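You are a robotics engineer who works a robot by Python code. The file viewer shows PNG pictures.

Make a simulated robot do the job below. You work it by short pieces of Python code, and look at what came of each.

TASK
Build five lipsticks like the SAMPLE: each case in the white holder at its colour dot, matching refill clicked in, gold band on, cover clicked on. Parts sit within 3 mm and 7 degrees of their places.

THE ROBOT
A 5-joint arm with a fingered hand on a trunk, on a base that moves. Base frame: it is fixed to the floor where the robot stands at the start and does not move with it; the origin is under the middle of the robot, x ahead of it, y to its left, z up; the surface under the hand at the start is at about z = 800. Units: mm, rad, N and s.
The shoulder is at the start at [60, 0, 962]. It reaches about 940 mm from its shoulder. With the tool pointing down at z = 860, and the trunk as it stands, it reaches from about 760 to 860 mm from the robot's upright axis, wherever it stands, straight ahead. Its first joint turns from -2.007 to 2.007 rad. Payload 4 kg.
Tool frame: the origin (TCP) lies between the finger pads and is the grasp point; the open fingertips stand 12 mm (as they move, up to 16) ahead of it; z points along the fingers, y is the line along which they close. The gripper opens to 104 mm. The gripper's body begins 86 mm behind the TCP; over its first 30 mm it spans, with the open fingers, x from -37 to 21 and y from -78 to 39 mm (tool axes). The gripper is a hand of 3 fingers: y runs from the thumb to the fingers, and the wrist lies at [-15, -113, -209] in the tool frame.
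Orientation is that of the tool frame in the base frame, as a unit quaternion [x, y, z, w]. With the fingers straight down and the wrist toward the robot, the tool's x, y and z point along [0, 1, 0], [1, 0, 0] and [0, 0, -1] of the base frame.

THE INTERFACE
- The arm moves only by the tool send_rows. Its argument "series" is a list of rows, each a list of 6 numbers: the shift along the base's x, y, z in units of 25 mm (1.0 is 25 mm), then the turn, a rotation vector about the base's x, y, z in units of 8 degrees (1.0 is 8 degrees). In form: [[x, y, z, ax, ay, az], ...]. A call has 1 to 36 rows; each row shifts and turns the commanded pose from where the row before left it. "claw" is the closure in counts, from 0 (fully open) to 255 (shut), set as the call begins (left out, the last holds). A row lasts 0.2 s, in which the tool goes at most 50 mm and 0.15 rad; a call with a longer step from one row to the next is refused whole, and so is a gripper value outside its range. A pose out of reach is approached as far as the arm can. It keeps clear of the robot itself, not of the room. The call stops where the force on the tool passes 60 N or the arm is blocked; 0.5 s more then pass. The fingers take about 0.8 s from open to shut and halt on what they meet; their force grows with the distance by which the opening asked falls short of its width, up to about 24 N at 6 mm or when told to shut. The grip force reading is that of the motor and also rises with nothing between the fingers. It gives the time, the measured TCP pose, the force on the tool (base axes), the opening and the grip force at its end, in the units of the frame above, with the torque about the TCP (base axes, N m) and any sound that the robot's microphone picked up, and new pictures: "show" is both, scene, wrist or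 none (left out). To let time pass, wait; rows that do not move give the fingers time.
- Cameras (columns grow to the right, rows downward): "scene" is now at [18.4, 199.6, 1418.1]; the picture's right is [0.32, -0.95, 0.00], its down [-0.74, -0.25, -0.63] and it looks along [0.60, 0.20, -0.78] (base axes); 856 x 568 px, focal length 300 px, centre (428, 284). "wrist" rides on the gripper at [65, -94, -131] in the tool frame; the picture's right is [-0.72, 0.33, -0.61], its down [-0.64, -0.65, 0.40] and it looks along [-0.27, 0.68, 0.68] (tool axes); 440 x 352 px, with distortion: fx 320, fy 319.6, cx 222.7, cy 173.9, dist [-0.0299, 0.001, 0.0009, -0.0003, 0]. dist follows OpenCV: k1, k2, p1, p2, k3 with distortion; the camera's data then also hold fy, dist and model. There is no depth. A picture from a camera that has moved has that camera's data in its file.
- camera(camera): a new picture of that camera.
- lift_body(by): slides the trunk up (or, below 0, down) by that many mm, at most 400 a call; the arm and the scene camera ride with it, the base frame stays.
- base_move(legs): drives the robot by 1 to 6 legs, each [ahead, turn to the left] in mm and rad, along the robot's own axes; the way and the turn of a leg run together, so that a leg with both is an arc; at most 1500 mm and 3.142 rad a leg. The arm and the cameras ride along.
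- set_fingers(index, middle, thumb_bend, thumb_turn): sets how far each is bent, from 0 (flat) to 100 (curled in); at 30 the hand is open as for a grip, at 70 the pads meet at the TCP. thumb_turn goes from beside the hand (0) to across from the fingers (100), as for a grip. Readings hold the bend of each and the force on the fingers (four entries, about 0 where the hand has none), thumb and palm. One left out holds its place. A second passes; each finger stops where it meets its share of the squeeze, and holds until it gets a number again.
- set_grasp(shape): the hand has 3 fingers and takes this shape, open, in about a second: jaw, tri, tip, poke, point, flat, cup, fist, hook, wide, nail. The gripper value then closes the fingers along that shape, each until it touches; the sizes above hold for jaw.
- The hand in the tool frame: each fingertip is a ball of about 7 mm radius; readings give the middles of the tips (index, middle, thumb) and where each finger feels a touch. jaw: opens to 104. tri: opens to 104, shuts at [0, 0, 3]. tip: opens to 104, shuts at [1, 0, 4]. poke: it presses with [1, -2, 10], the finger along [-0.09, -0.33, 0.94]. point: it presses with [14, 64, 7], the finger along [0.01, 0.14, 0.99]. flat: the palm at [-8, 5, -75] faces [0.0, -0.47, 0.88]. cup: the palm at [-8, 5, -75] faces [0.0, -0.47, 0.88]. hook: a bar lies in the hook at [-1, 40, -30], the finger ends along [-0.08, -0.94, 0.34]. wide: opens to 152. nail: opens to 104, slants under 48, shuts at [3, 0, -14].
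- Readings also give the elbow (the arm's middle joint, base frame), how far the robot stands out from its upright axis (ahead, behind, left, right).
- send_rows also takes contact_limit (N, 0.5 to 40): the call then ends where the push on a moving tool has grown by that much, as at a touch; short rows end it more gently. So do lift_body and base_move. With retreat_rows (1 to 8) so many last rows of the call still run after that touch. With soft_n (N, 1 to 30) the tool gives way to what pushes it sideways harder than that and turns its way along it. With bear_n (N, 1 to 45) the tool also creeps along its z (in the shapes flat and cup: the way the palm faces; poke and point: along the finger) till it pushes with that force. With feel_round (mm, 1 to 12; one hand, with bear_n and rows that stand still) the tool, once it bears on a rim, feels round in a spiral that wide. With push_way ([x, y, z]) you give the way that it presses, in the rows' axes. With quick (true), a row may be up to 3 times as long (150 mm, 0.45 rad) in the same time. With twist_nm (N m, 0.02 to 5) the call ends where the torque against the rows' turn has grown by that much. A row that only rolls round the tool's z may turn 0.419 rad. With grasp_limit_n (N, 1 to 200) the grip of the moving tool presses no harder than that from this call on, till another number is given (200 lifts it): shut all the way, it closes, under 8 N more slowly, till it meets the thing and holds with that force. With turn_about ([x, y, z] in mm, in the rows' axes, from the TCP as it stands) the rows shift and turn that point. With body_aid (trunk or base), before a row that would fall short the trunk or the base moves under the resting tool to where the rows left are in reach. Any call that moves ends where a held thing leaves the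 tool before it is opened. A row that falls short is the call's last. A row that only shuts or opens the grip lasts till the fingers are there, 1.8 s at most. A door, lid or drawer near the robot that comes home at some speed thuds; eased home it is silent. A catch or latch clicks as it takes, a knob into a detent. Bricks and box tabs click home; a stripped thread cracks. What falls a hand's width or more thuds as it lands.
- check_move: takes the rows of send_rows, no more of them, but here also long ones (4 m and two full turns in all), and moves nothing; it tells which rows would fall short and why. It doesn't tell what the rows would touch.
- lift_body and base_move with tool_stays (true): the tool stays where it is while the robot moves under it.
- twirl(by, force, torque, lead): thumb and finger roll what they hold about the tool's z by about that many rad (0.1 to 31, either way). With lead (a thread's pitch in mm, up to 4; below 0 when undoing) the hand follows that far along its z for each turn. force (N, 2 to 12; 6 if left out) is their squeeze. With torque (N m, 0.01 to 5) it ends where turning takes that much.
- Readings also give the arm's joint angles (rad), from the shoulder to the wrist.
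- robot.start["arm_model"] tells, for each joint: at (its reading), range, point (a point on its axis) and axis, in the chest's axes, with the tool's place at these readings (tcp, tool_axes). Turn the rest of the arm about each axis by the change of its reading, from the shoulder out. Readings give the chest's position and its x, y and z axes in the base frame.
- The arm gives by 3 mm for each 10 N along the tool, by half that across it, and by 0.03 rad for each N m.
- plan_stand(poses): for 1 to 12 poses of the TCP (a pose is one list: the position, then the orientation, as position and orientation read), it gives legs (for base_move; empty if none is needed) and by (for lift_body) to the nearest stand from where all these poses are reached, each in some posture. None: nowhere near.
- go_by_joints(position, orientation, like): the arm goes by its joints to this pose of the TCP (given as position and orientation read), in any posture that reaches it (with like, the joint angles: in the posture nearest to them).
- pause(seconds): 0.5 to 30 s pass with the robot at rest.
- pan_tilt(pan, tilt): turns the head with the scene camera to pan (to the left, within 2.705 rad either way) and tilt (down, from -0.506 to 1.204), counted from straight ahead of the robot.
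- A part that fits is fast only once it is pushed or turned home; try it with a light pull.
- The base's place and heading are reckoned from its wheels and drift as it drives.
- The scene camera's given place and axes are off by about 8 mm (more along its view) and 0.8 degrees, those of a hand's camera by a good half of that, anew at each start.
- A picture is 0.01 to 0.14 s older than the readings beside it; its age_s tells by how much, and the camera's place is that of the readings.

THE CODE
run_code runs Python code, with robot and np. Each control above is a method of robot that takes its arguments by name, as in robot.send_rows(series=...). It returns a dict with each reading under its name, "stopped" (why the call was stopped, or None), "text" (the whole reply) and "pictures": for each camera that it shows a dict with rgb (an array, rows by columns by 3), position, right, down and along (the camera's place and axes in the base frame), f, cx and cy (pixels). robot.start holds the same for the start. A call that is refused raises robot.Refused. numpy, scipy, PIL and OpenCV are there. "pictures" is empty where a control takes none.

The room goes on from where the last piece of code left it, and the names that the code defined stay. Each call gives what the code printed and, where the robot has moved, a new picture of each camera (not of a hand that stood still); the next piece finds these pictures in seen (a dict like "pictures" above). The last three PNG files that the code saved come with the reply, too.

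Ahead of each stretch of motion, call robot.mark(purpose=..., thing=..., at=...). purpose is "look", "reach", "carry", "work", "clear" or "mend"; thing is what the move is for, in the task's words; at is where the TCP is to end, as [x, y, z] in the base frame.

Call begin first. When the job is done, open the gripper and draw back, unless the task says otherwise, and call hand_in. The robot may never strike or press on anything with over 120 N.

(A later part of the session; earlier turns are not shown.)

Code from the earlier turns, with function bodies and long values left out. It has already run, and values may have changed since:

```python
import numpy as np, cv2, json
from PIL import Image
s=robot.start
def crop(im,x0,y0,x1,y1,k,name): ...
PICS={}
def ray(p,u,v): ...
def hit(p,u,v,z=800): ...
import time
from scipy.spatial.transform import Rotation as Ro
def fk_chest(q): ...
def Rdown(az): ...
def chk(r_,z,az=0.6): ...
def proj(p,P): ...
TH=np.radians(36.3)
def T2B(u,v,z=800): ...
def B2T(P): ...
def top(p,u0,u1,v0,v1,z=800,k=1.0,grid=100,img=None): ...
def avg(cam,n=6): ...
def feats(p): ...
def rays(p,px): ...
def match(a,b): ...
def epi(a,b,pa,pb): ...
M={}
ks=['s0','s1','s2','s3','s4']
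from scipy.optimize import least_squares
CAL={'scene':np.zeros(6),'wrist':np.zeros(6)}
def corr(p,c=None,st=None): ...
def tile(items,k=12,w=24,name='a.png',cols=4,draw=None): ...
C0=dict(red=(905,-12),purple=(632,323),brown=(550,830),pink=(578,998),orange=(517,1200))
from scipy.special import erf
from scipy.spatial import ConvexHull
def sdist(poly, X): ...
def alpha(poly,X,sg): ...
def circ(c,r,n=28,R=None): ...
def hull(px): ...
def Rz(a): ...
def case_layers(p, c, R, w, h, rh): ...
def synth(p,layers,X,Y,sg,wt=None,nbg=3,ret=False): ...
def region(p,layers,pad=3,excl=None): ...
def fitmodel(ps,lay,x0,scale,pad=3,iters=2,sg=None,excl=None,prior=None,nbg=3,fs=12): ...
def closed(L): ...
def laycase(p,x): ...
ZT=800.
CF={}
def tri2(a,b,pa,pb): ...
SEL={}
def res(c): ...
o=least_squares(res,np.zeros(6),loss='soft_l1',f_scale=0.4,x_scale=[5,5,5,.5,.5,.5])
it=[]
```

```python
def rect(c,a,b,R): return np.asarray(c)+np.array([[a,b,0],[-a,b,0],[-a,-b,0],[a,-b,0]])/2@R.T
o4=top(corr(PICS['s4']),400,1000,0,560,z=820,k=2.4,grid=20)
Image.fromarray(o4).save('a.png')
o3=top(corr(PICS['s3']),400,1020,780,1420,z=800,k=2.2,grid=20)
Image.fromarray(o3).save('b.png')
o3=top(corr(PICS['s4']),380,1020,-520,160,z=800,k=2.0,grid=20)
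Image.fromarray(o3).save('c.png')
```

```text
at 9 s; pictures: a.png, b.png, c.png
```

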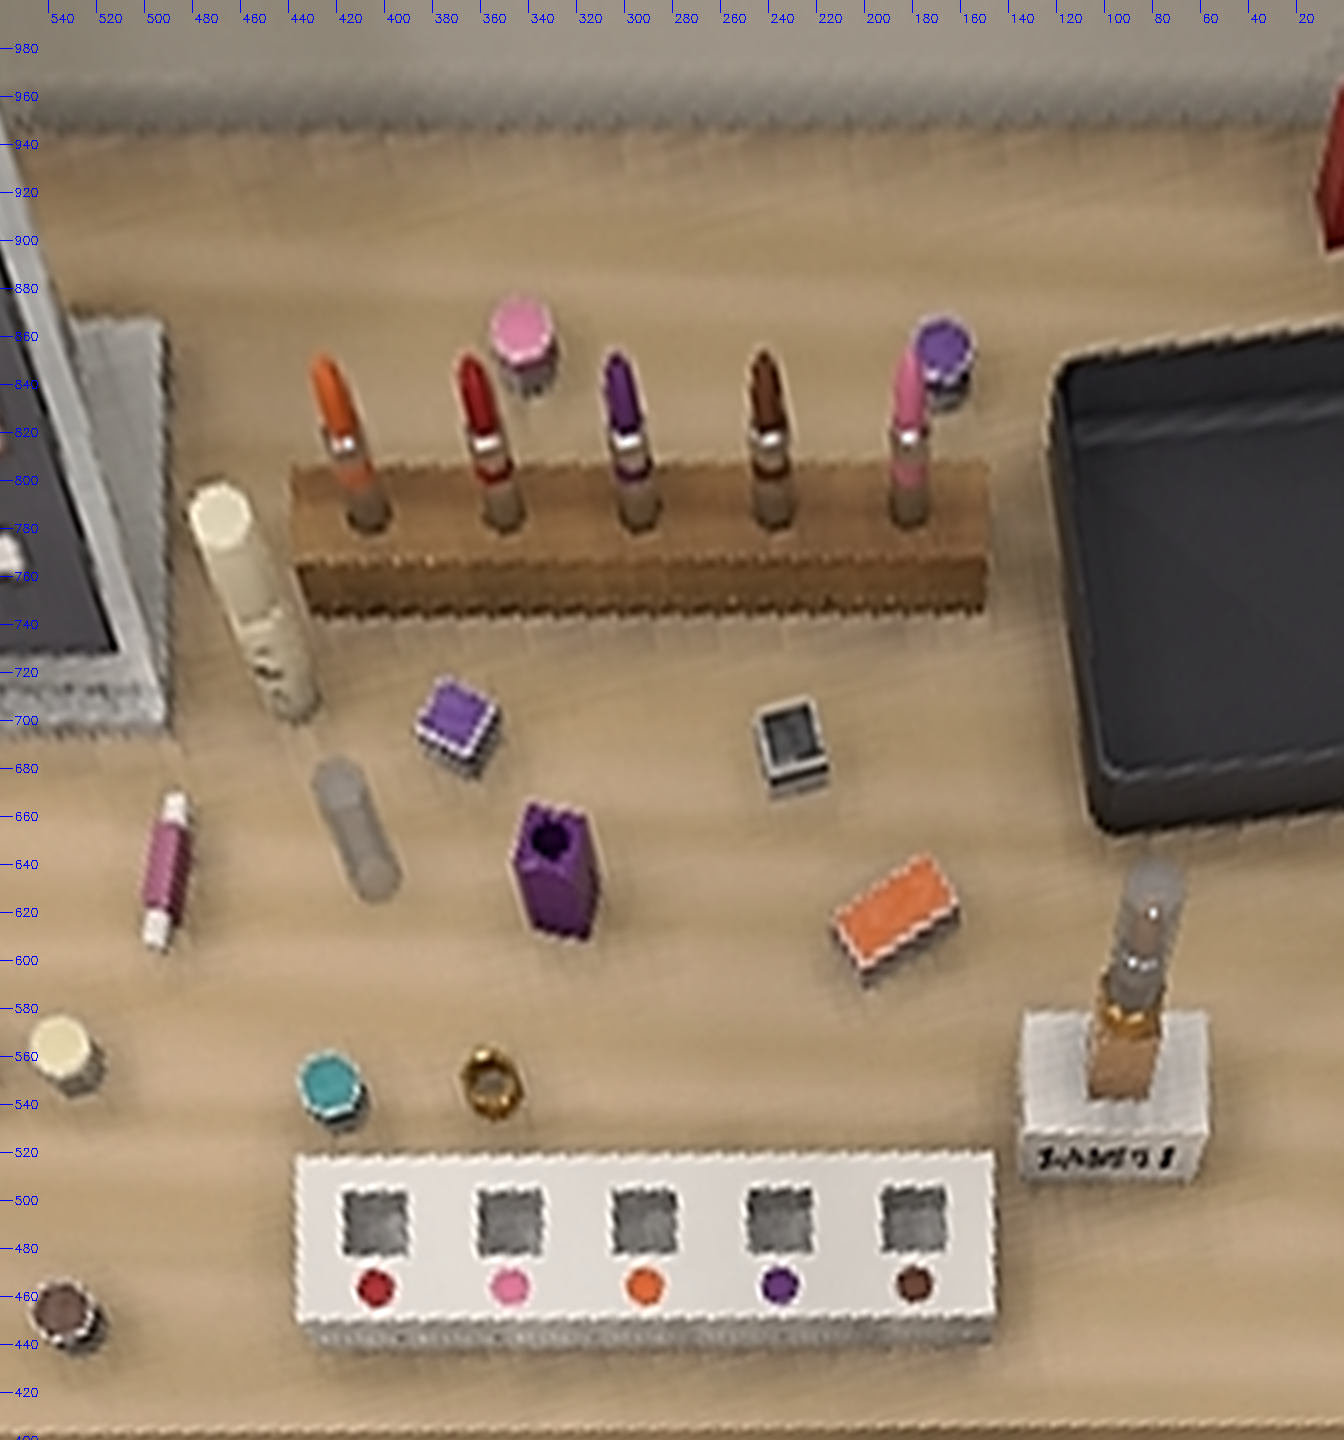

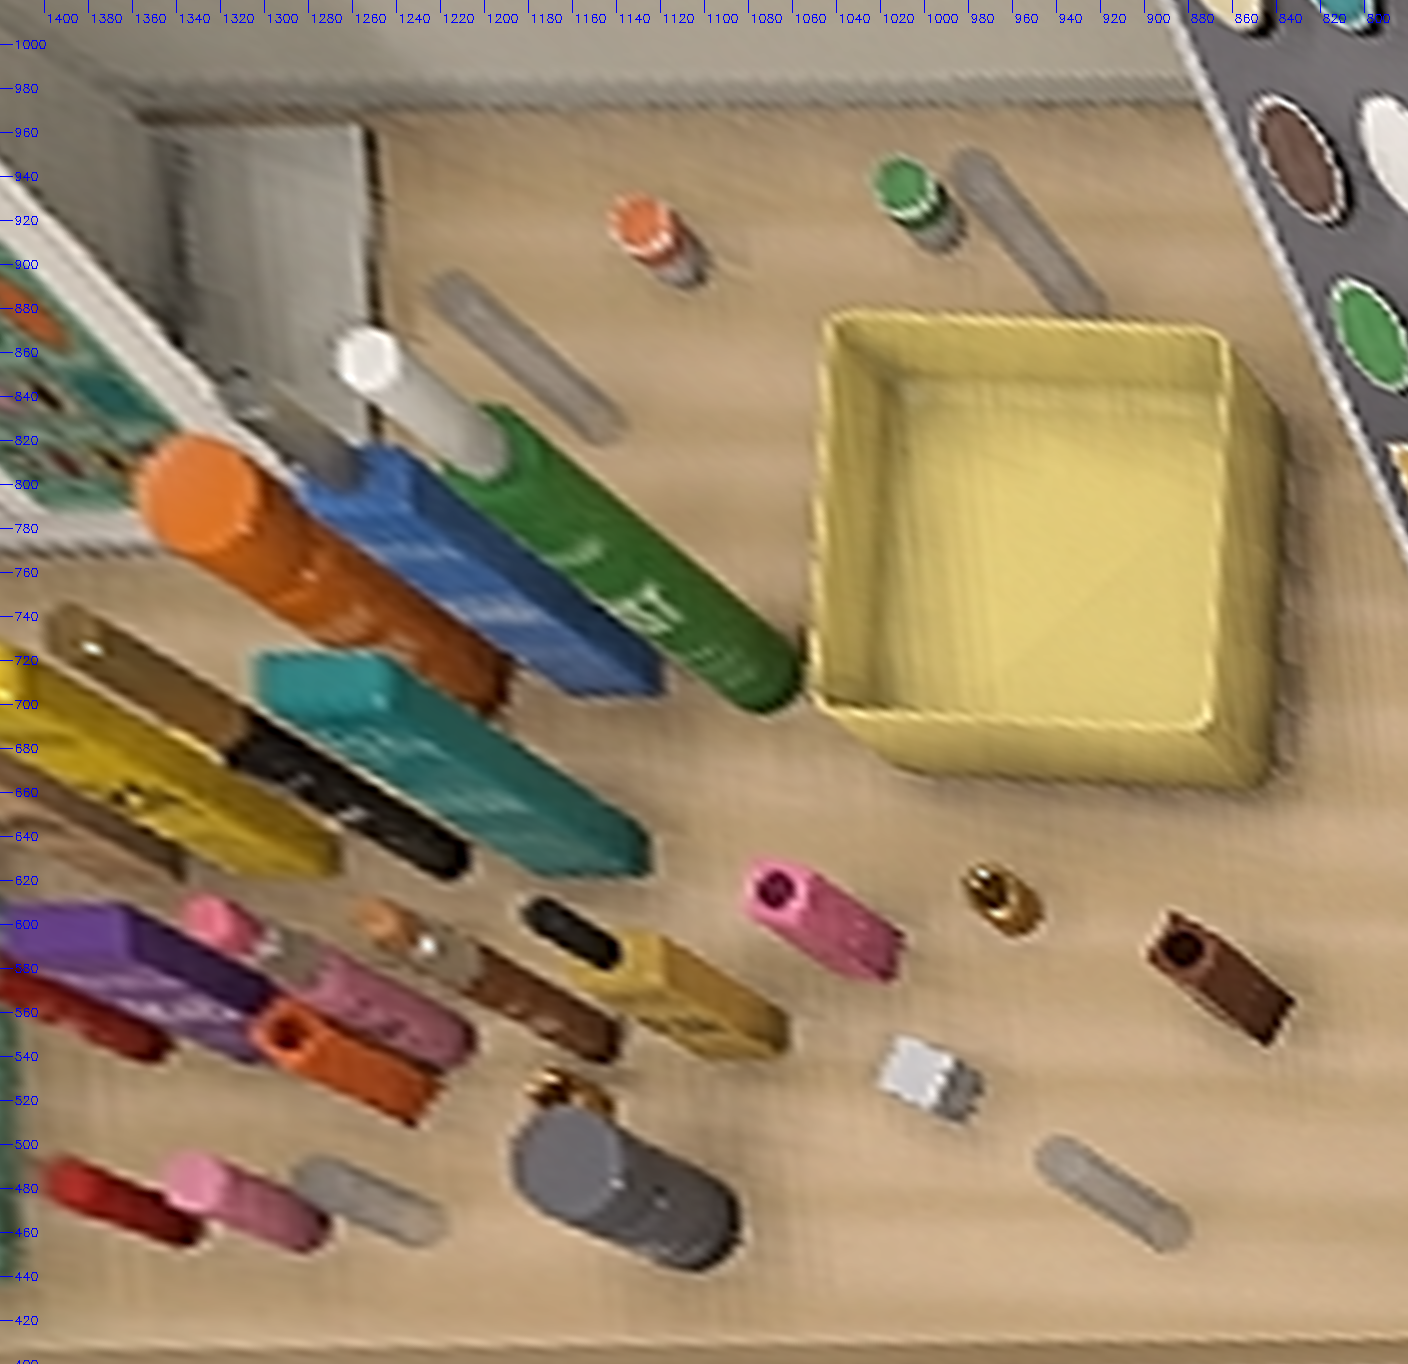

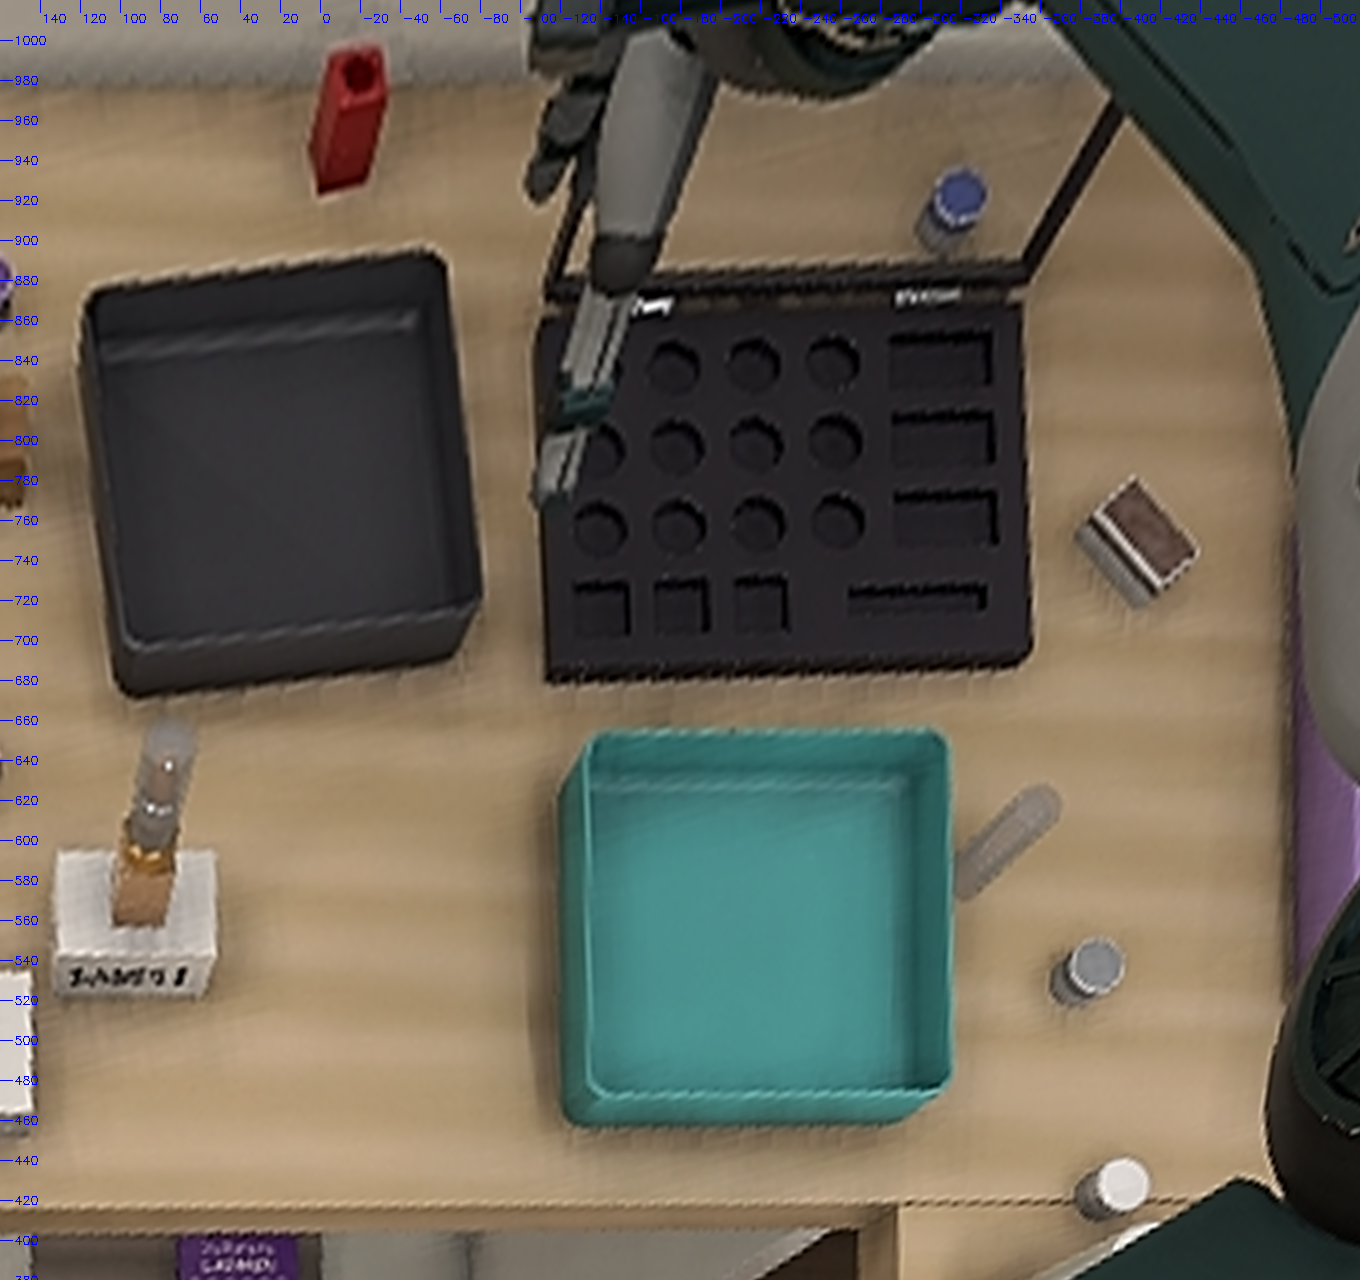

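```python
w=avg('wrist',4); PICS['w0']=w
Rt=Ro.from_quat(s['orientation']).as_matrix(); pt=np.array(s['position'])
def toolplane(p,pt,Rt,x,y0=-130,y1=110,z0=-160,z1=30,k=5):
    Y,Z=np.meshgrid(np.arange(y0,y1,1/k),np.arange(z0,z1,1/k)); P=np.stack([Y*0+x,Y,Z],-1)@Rt.T+pt
    px=proj(p,P).astype(np.float32); zz=(P-p['position'])@p['along']; px[zz<10]=-10
    im=np.clip((p['rgb']/255.)**0.6*255,0,255).astype(np.uint8)
    o=cv2.remap(im,px[...,0],px[...,1],cv2.INTER_CUBIC)
    for y in range(-120,y1,20): cv2.line(o,((y-y0)*k,0),((y-y0)*k,o.shape[0]),(0,0,255),1); cv2.putText(o,str(y),((y-y0)*k+2,12),0,0.4,(255,255,0),1)
    for z in range(-140,z1,20): cv2.line(o,(0,(z-z0)*k),(o.shape[1],(z-z0)*k),(0,0,255),1); cv2.putText(o,str(z),(2,(z-z0)*k-2),0,0.4,(255,255,0),1)
    return o
Image.fromarray(toolplane(w,pt,Rt,12)).save('a.png')
tips=np.array(s['fingertips'])@Rt.T+pt
def ball(p,c,r):
    d=c-p['position']; d/=np.linalg.norm(d); a=np.cross(d,[0,0,1.]); a/=np.linalg.norm(a); b=np.cross(d,a)
    return proj(p,circ(c,r,R=np.stack([a,b,d],1)))
def show(p,polys,k=3,name='b.png',box=None,gamma=1.0):
    x0,y0,x1,y1=box or (0,0,p['rgb'].shape[1],p['rgb'].shape[0])
    im=np.clip((p['rgb']/255.)**gamma*255,0,255).astype(np.uint8)
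    c=cv2.resize(np.ascontiguousarray(im[y0:y1,x0:x1]),None,fx=k,fy=k,interpolation=cv2.INTER_CUBIC)
    for pl in polys:
        px=(np.asarray(pl)-[x0,y0]+0.5)*k-0.5
        cv2.polylines(c,[np.round(px*16).astype(np.int32)],True,(0,255,0),1,cv2.LINE_AA,4)
    if name: Image.fromarray(c).save(name)
    return c
x=[937.3,-8.3,13.5,24,32,8]
show(w,[ball(w,t,7) for t in tips]+[pl for _,pl in laycase(w,x)],gamma=0.7)
it=[]
for k in ['s0','s1','s2','s4']:
    p=corr(PICS[k]); it.append((p,proj(p,pt+[0,0,40]),[ball(p,t,7) for t in tips]))
tile(it,k=5,w=60,name='c.png',cols=2)
```

```text
at 9 s; pictures: a.png, b.png, c.png
```

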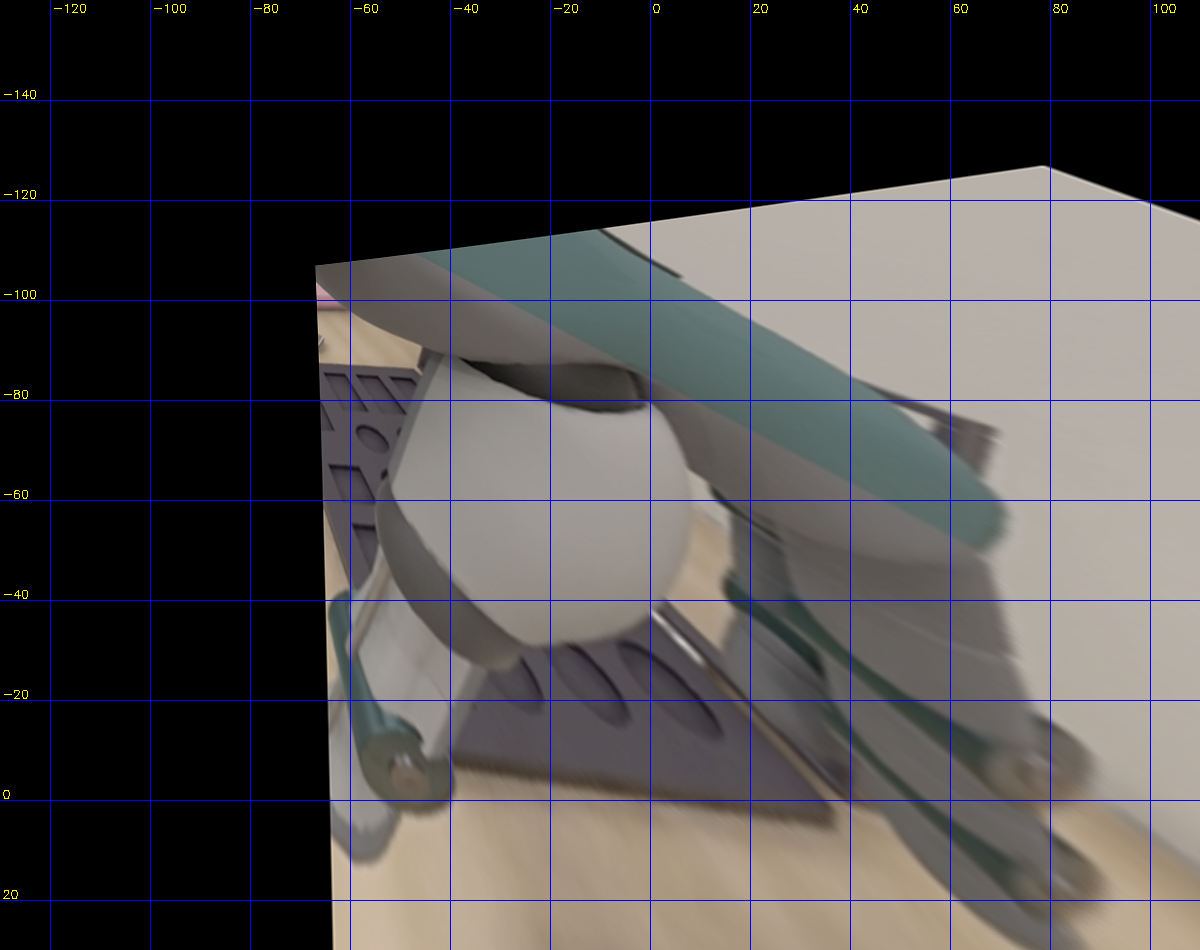

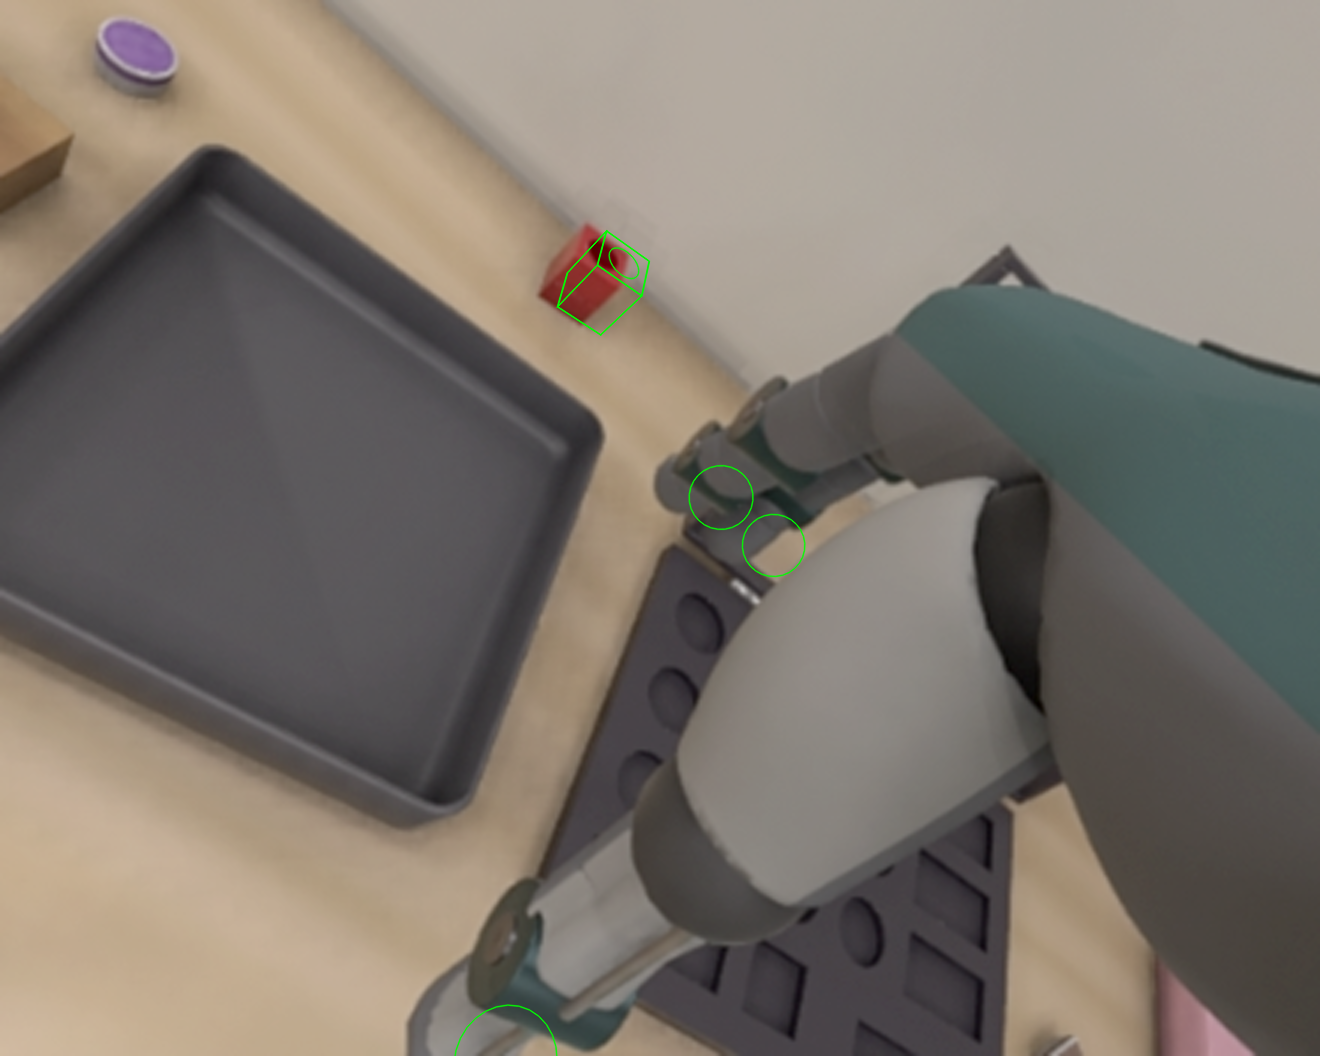

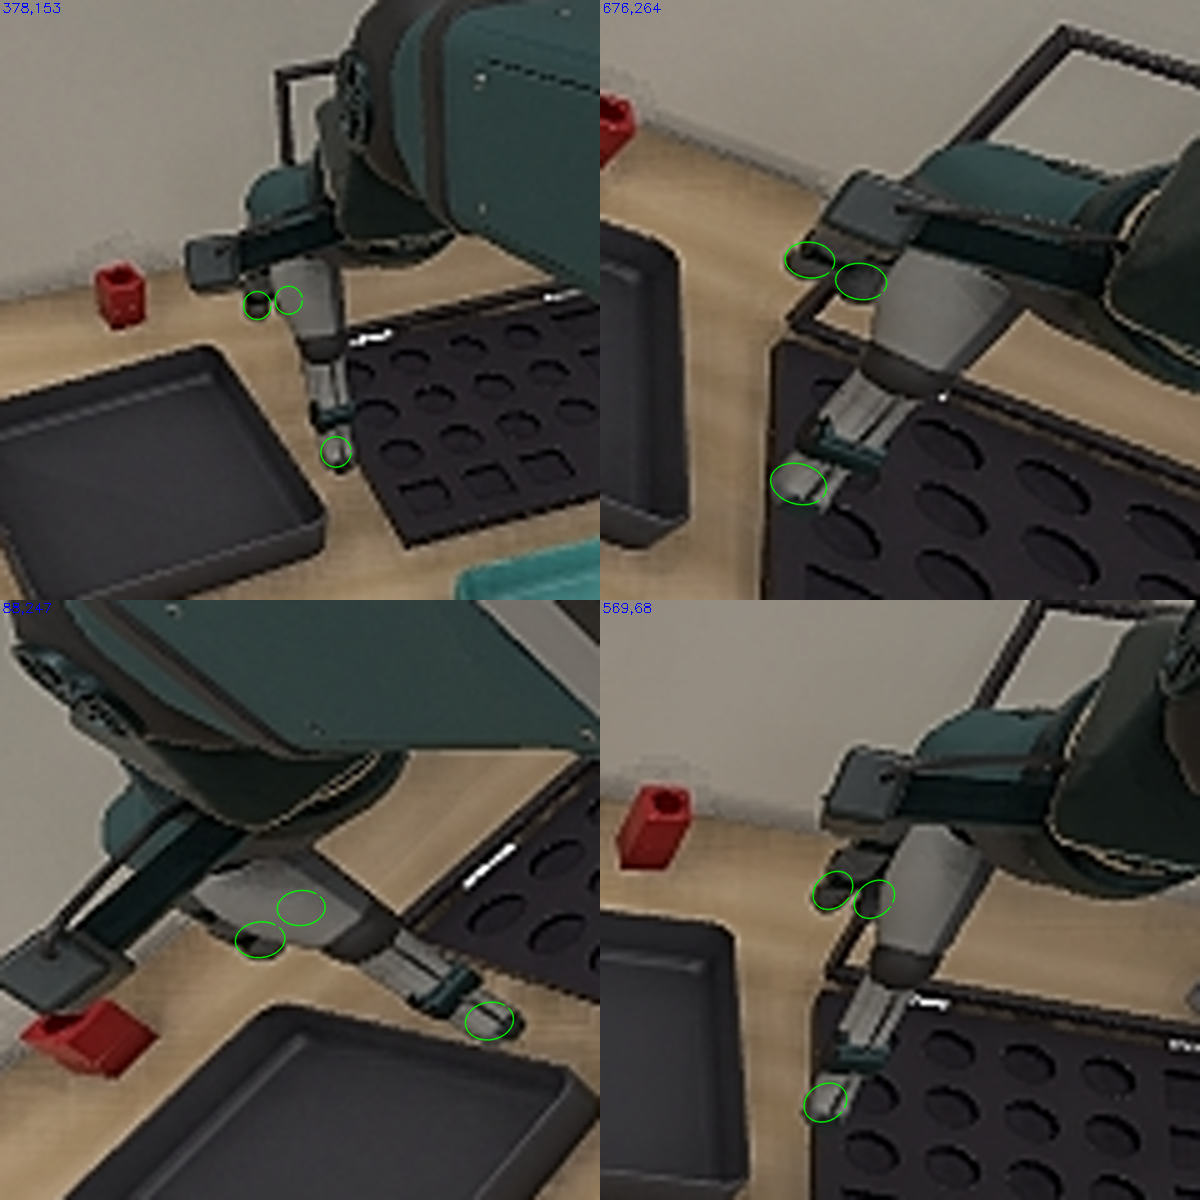

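```python
def clipproj(p,P):
    zz=(P-p['position'])@p['along']; return proj(p,P[zz>50])
ims=[]
for k in ['s2','s3','s4','s0']:
    p=corr(PICS[k])
    ims.append(show(p,[clipproj(p,circ([0,0,250],270,60)),clipproj(p,circ([0,0,250],326,60))],k=1,name=None,gamma=0.7))
Image.fromarray(np.vstack([np.hstack(ims[:2]),np.hstack(ims[2:])])).save('a.png')
Image.fromarray(top(corr(PICS['s2']),-700,700,-1100,300,z=800,k=0.9)).save('b.png')
for P in [(937,-8),(640,328)]:
    B=T2B(float(P[0]),float(P[1]),822); q=Ro.from_matrix(Rdown(TH)).as_quat()
    print(robot.plan_stand(poses=[[*B,*q]])['text'])
```

```text
legs: [[0.0, 0.785], [212.1, 0.0], [0.0, -1.047]]
by: 100.0
legs: [[0.0, -1.374], [-382.4, 0.0], [0.0, 1.374]]
by: 100.0
at 9 s; pictures: scene, wrist, a.png, b.png
```

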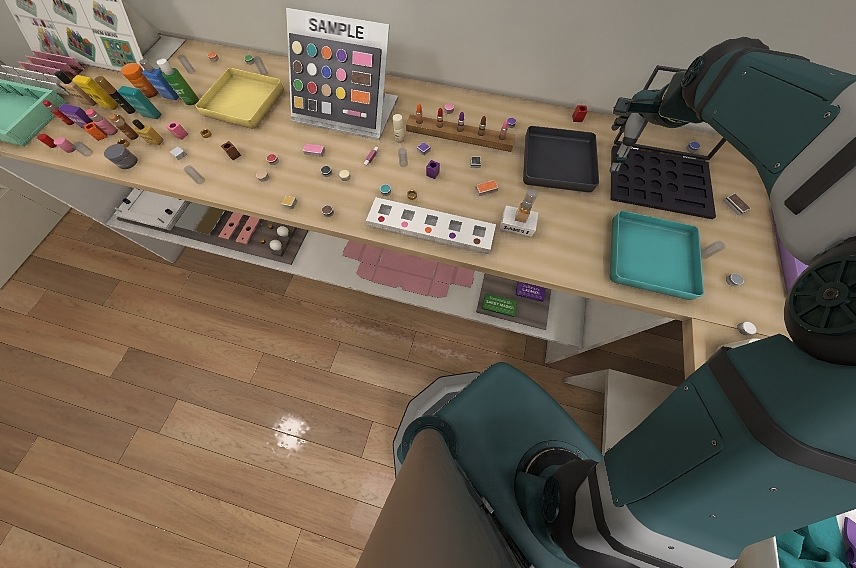

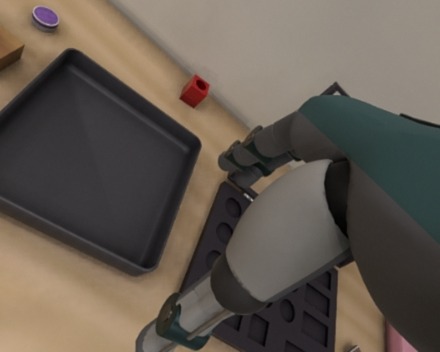

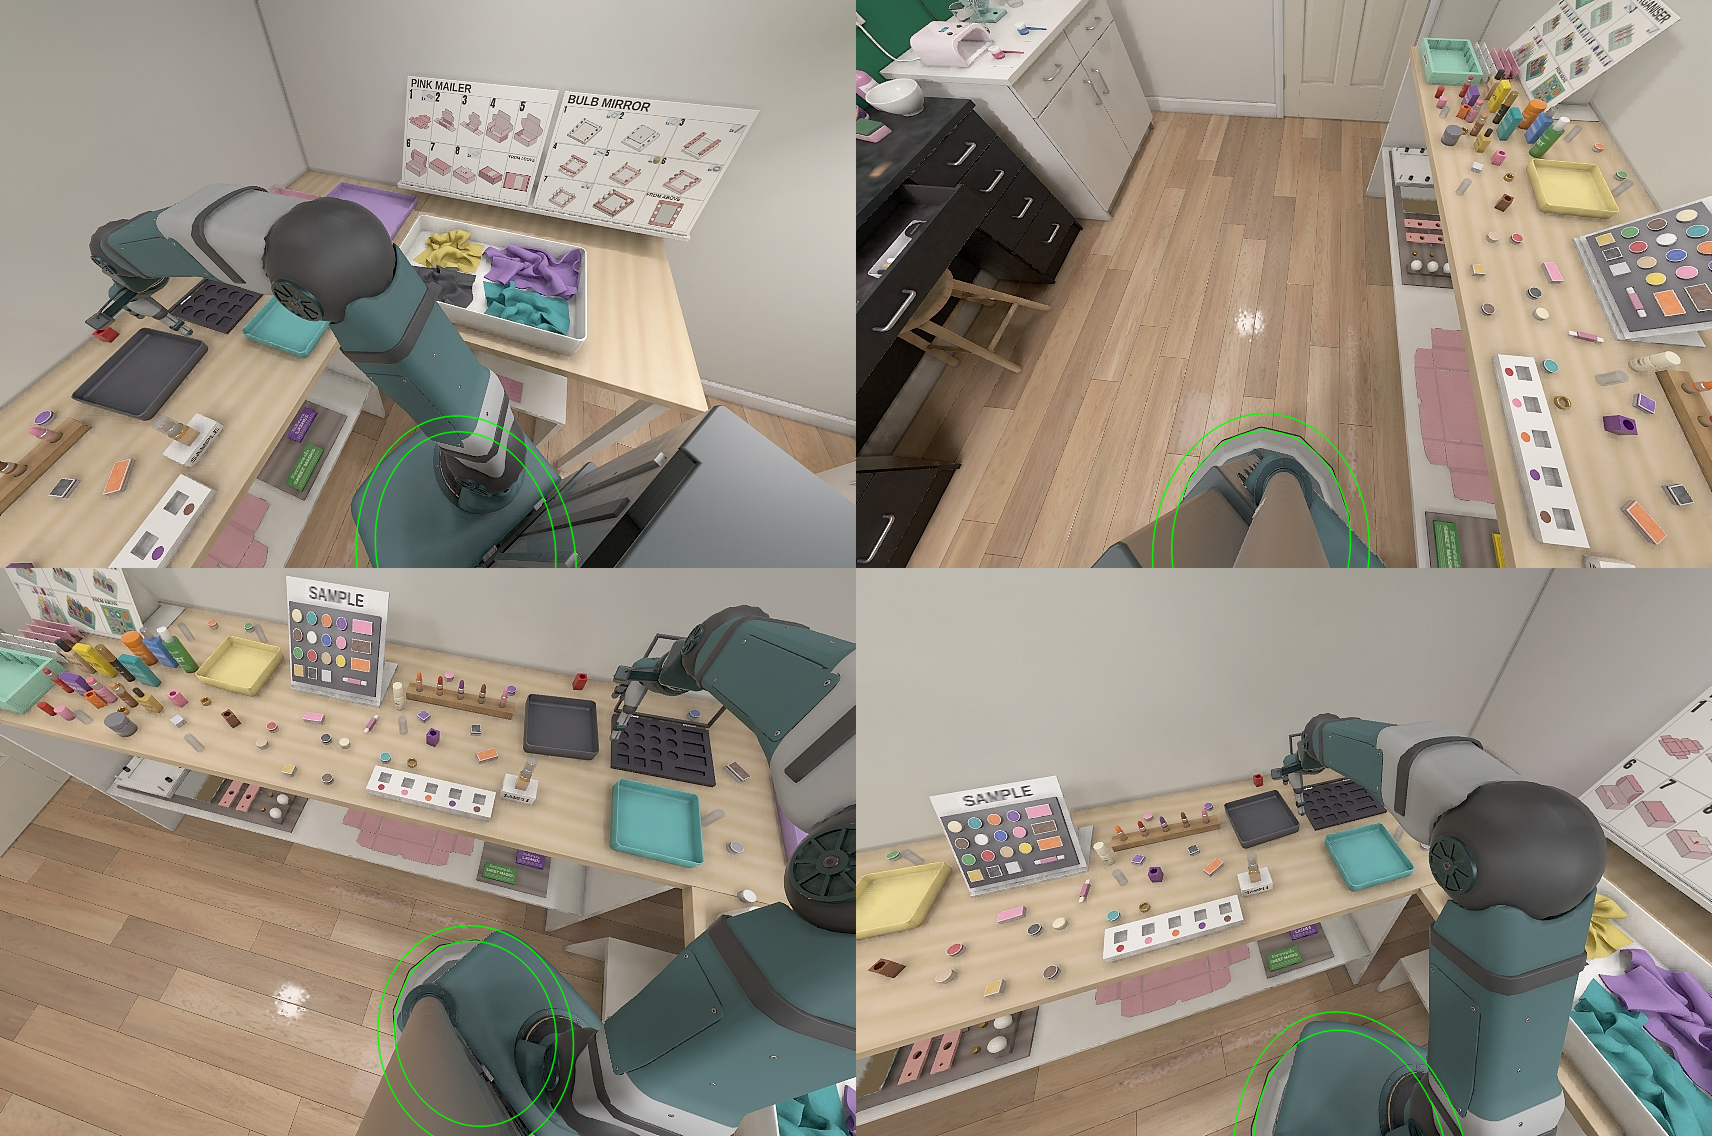

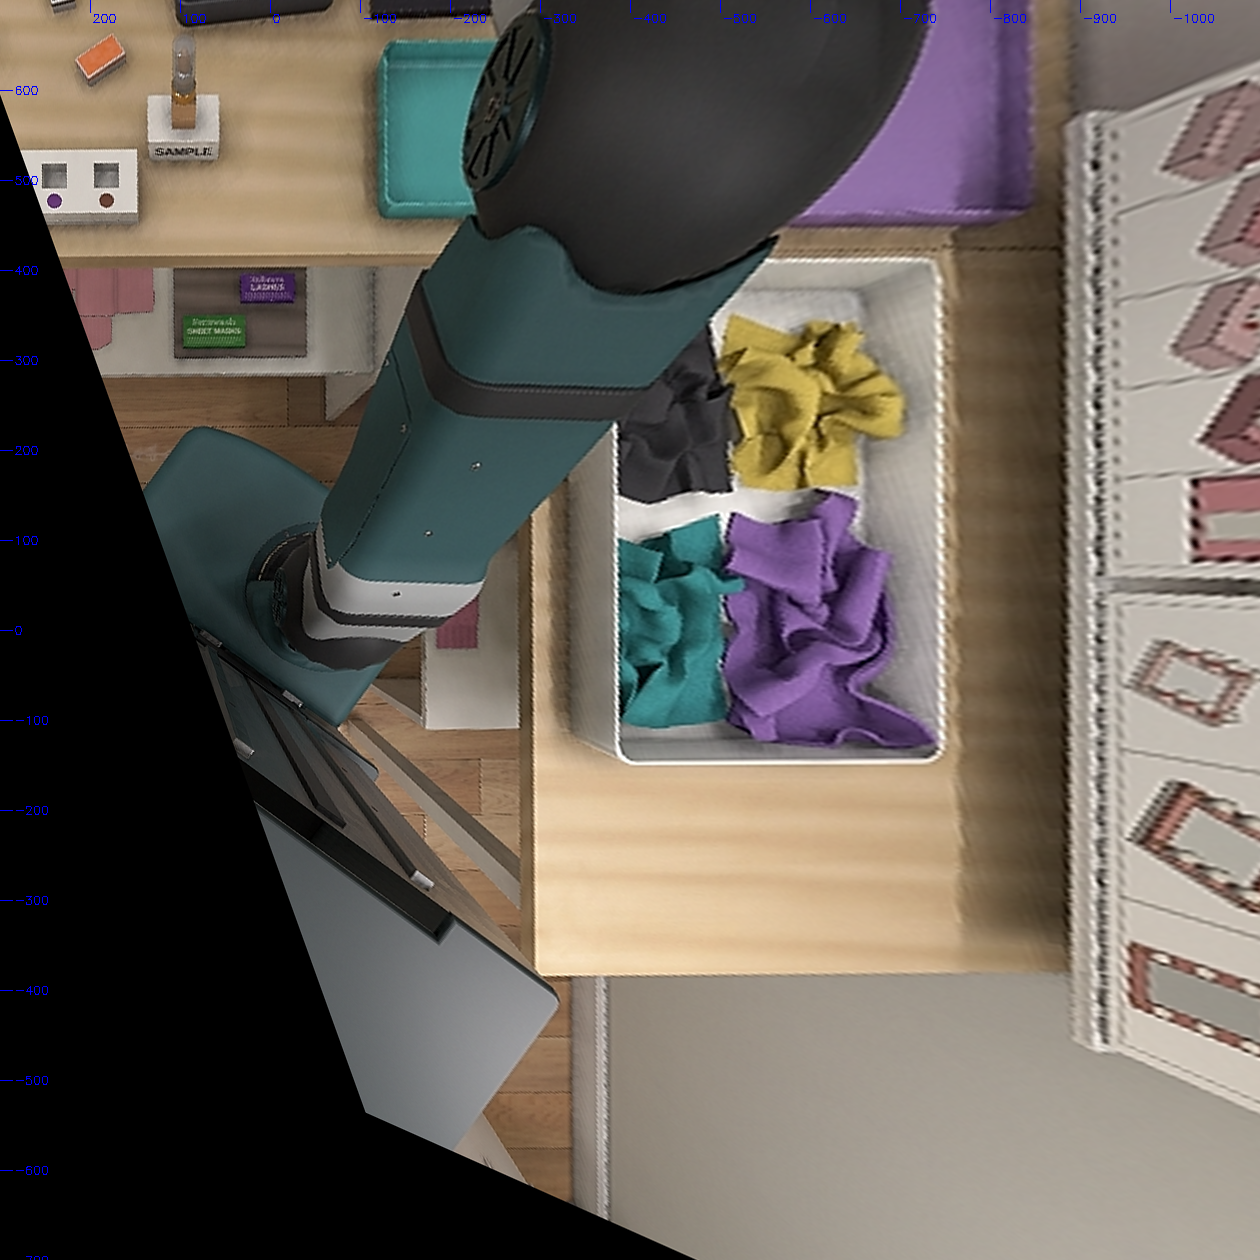

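```python
import scipy.sparse as sp
LM={}
for n,(u,v) in dict(pink=(865,343),purple=(855,167),teal=(547,423),cream=(565,535),brown=(454,534)).items(): LM['P_'+n]=T2B(float(u),float(v),820)
p4=corr(PICS['s4'])
for n,px in dict(black=(325.8,170.3),red=(271.6,157.7),tan=(261.8,174.3),blue=(694.3,145.5),gray=(736,279),white=(748.2,327.8),green=(249,58),orange=(212.5,55.3)).items(): LM['P_'+n]=hit(p4,*px,820)
COL=['red','pink','orange','purple','brown']
for i,n in enumerate(COL):
    LM['D_'+n]=T2B(464+i*0.25,403.5-56*i,820); LM['H_'+n]=T2B(490.5+i*0.25,403.5-56*i,820)
PANR=13.
def lm_layers(p,n,P,sc=1.0):
    if n[0]=='P':
        return [('side',hull(proj(p,np.vstack([circ(P,PANR*sc),circ(P-[0,0,6],PANR*sc),circ(P-[0,0,16],PANR*sc*0.92)])))),('rim',proj(p,circ(P,PANR*sc))),('c',proj(p,circ(P,PANR*sc-1.3)))]
    if n[0]=='D': return [('c',proj(p,circ(P,7.5*sc)))]
    if n[0]=='H': return [('c',proj(p,rect(P,26.5*sc,26.5*sc,Rz(TH))))]
    if n[0]=='S': return [('c',proj(p,circ(P,8*sc)))]
LCOL={}
def measure(p,n,search=2.0):
    P=LM[n]; H,W=p['rgb'].shape[:2]
    if (P-p['position'])@p['along']<60: return None
    L0=lm_layers(p,n,P); allp=L0[-1][1]
    if allp.min()<2 or allp[:,0].max()>W-3 or allp[:,1].max()>H-3: return None
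    c0=proj(p,P); size=np.sqrt(cv2.contourArea(allp.astype(np.float32)))
    if size<3: return None
    wr=p.get('dist') is not None; sg=0.9 if wr else 0.5
    def lay(p_,x): return [(a,pl+x[:2]) for a,pl in lm_layers(p,n,P,x[2])]
    pad=max(1.8,size*0.12) if n[0]!='S' else max(1.0,size*0.12)
    x0=np.array([0,0,1.])
    if search>0 and n in LCOL:
        best=None; st=max(1.0,size/10)
        for dx in np.arange(-search,search+.01,st):
            for dy in np.arange(-search,search+.01,st):
                pl=allp+[dx,dy]; X,Y=region(p,[('c',pl)],0)
                if len(X)<3: continue
                Y=Y/np.maximum(Y.sum(1,keepdims=True),60); c=LCOL[n]/max(LCOL[n].sum(),60)
                e=np.abs(Y-c).sum(1).mean()+0.0003*np.hypot(dx,dy)/st
                if best is None or e<best[0]: best=(e,dx,dy)
        if best and search>2: x0[:2]=best[1:]
    try: x,e=fitmodel([p],lay,x0,np.array([1,1,0.05]),pad=pad,iters=3,prior=lambda x:np.array([(x[2]-1)*100]),nbg=3)
    except Exception as ex: return None
    L=lay(p,x); X,Y=region(p,L[-1:],-size*0.12)
    if len(X)<2: return None
    return dict(px=c0+x[:2],sc=x[2],e=e,col=np.median(Y,0),d=x[:2],L=L,size=size)
STANDS={0:np.zeros(5)}
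for k in PICS: PICS[k]['st']=0
def cp(p): return corr(p,None,STANDS[p['st']])
OBS={}
t=time.time(); it=[]
for n in LM:
    m=measure(cp(PICS['s4']),n)
    if m: LCOL[n]=m['col']; print(n,m['d'].round(1),round(m['sc'],2),round(m['e'],1),m['col']); it.append((PICS['s4'],m['px'],closed(m['L']))); OBS['s4',n]=m
tile(it,k=8,w=12,cols=8); print(time.time()-t)
```

```text
P_pink [-0.1  0.4] 0.97 17.5 [208.5 131.  157.5]
P_purple [-0.1 -0.3] 1.03 24.3 [104.  71. 126.]
P_teal [ 0.2 -0.8] 1.01 20.4 [ 80.5 145.5 147. ]
P_cream [-0.2  0.2] 0.93 11.9 [228.  212.5 172. ]
P_brown [-0.3 -0.3] 1.01 22.7 [110.   84.5  74. ]
P_black [-0.  -0.2] 1.0 38.6 [76. 74. 73.]
P_red [-0.7 -0.6] 1.03 22.5 [176.  79.  78.]
P_tan [-1.  -0.9] 1.03 13.6 [203. 167. 135.]
P_blue [-0.3 -0.2] 1.0 21.2 [ 62.  68. 106.]
P_gray [ 1.  -0.8] 1.01 17.9 [134. 134. 136.]
P_white [ 1.1 -0.5] 0.94 16.0 [222. 216. 213.]
P_green [-0.2  0.2] 1.02 25.1 [ 88. 132.  82.]
P_orange [-1.1 -1.3] 1.01 15.9 [196.5 114.5  73. ]
D_red [-0.1  0.2] 1.04 23.5 [152.  51.  52.]
H_red [-0.1  0. ] 1.01 23.7 [114. 110. 106.]
D_pink [-0.1  0.1] 1.05 14.1 [206. 120. 145.]
H_pink [-0.1  0. ] 1.01 21.9 [116. 112. 108.]
D_orange [0.  0.1] 1.04 17.4 [205.5 102.   58.5]
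H_orange [-0. -0.] 1.0 22.8 [117. 113. 110.]
D_purple [0.1 0.1] 1.03 25.7 [89.  52.  99.5]
H_purple [ 0.1 -0.1] 1.01 23.5 [108. 104. 101.]
D_brown [0.2 0. ] 1.03 20.9 [94.  61.5 49.5]
H_brown [ 0.1 -0.2] 1.01 23.2 [112. 108. 105.]
2.3300015926361084
at 9 s; pictures: a.png
```

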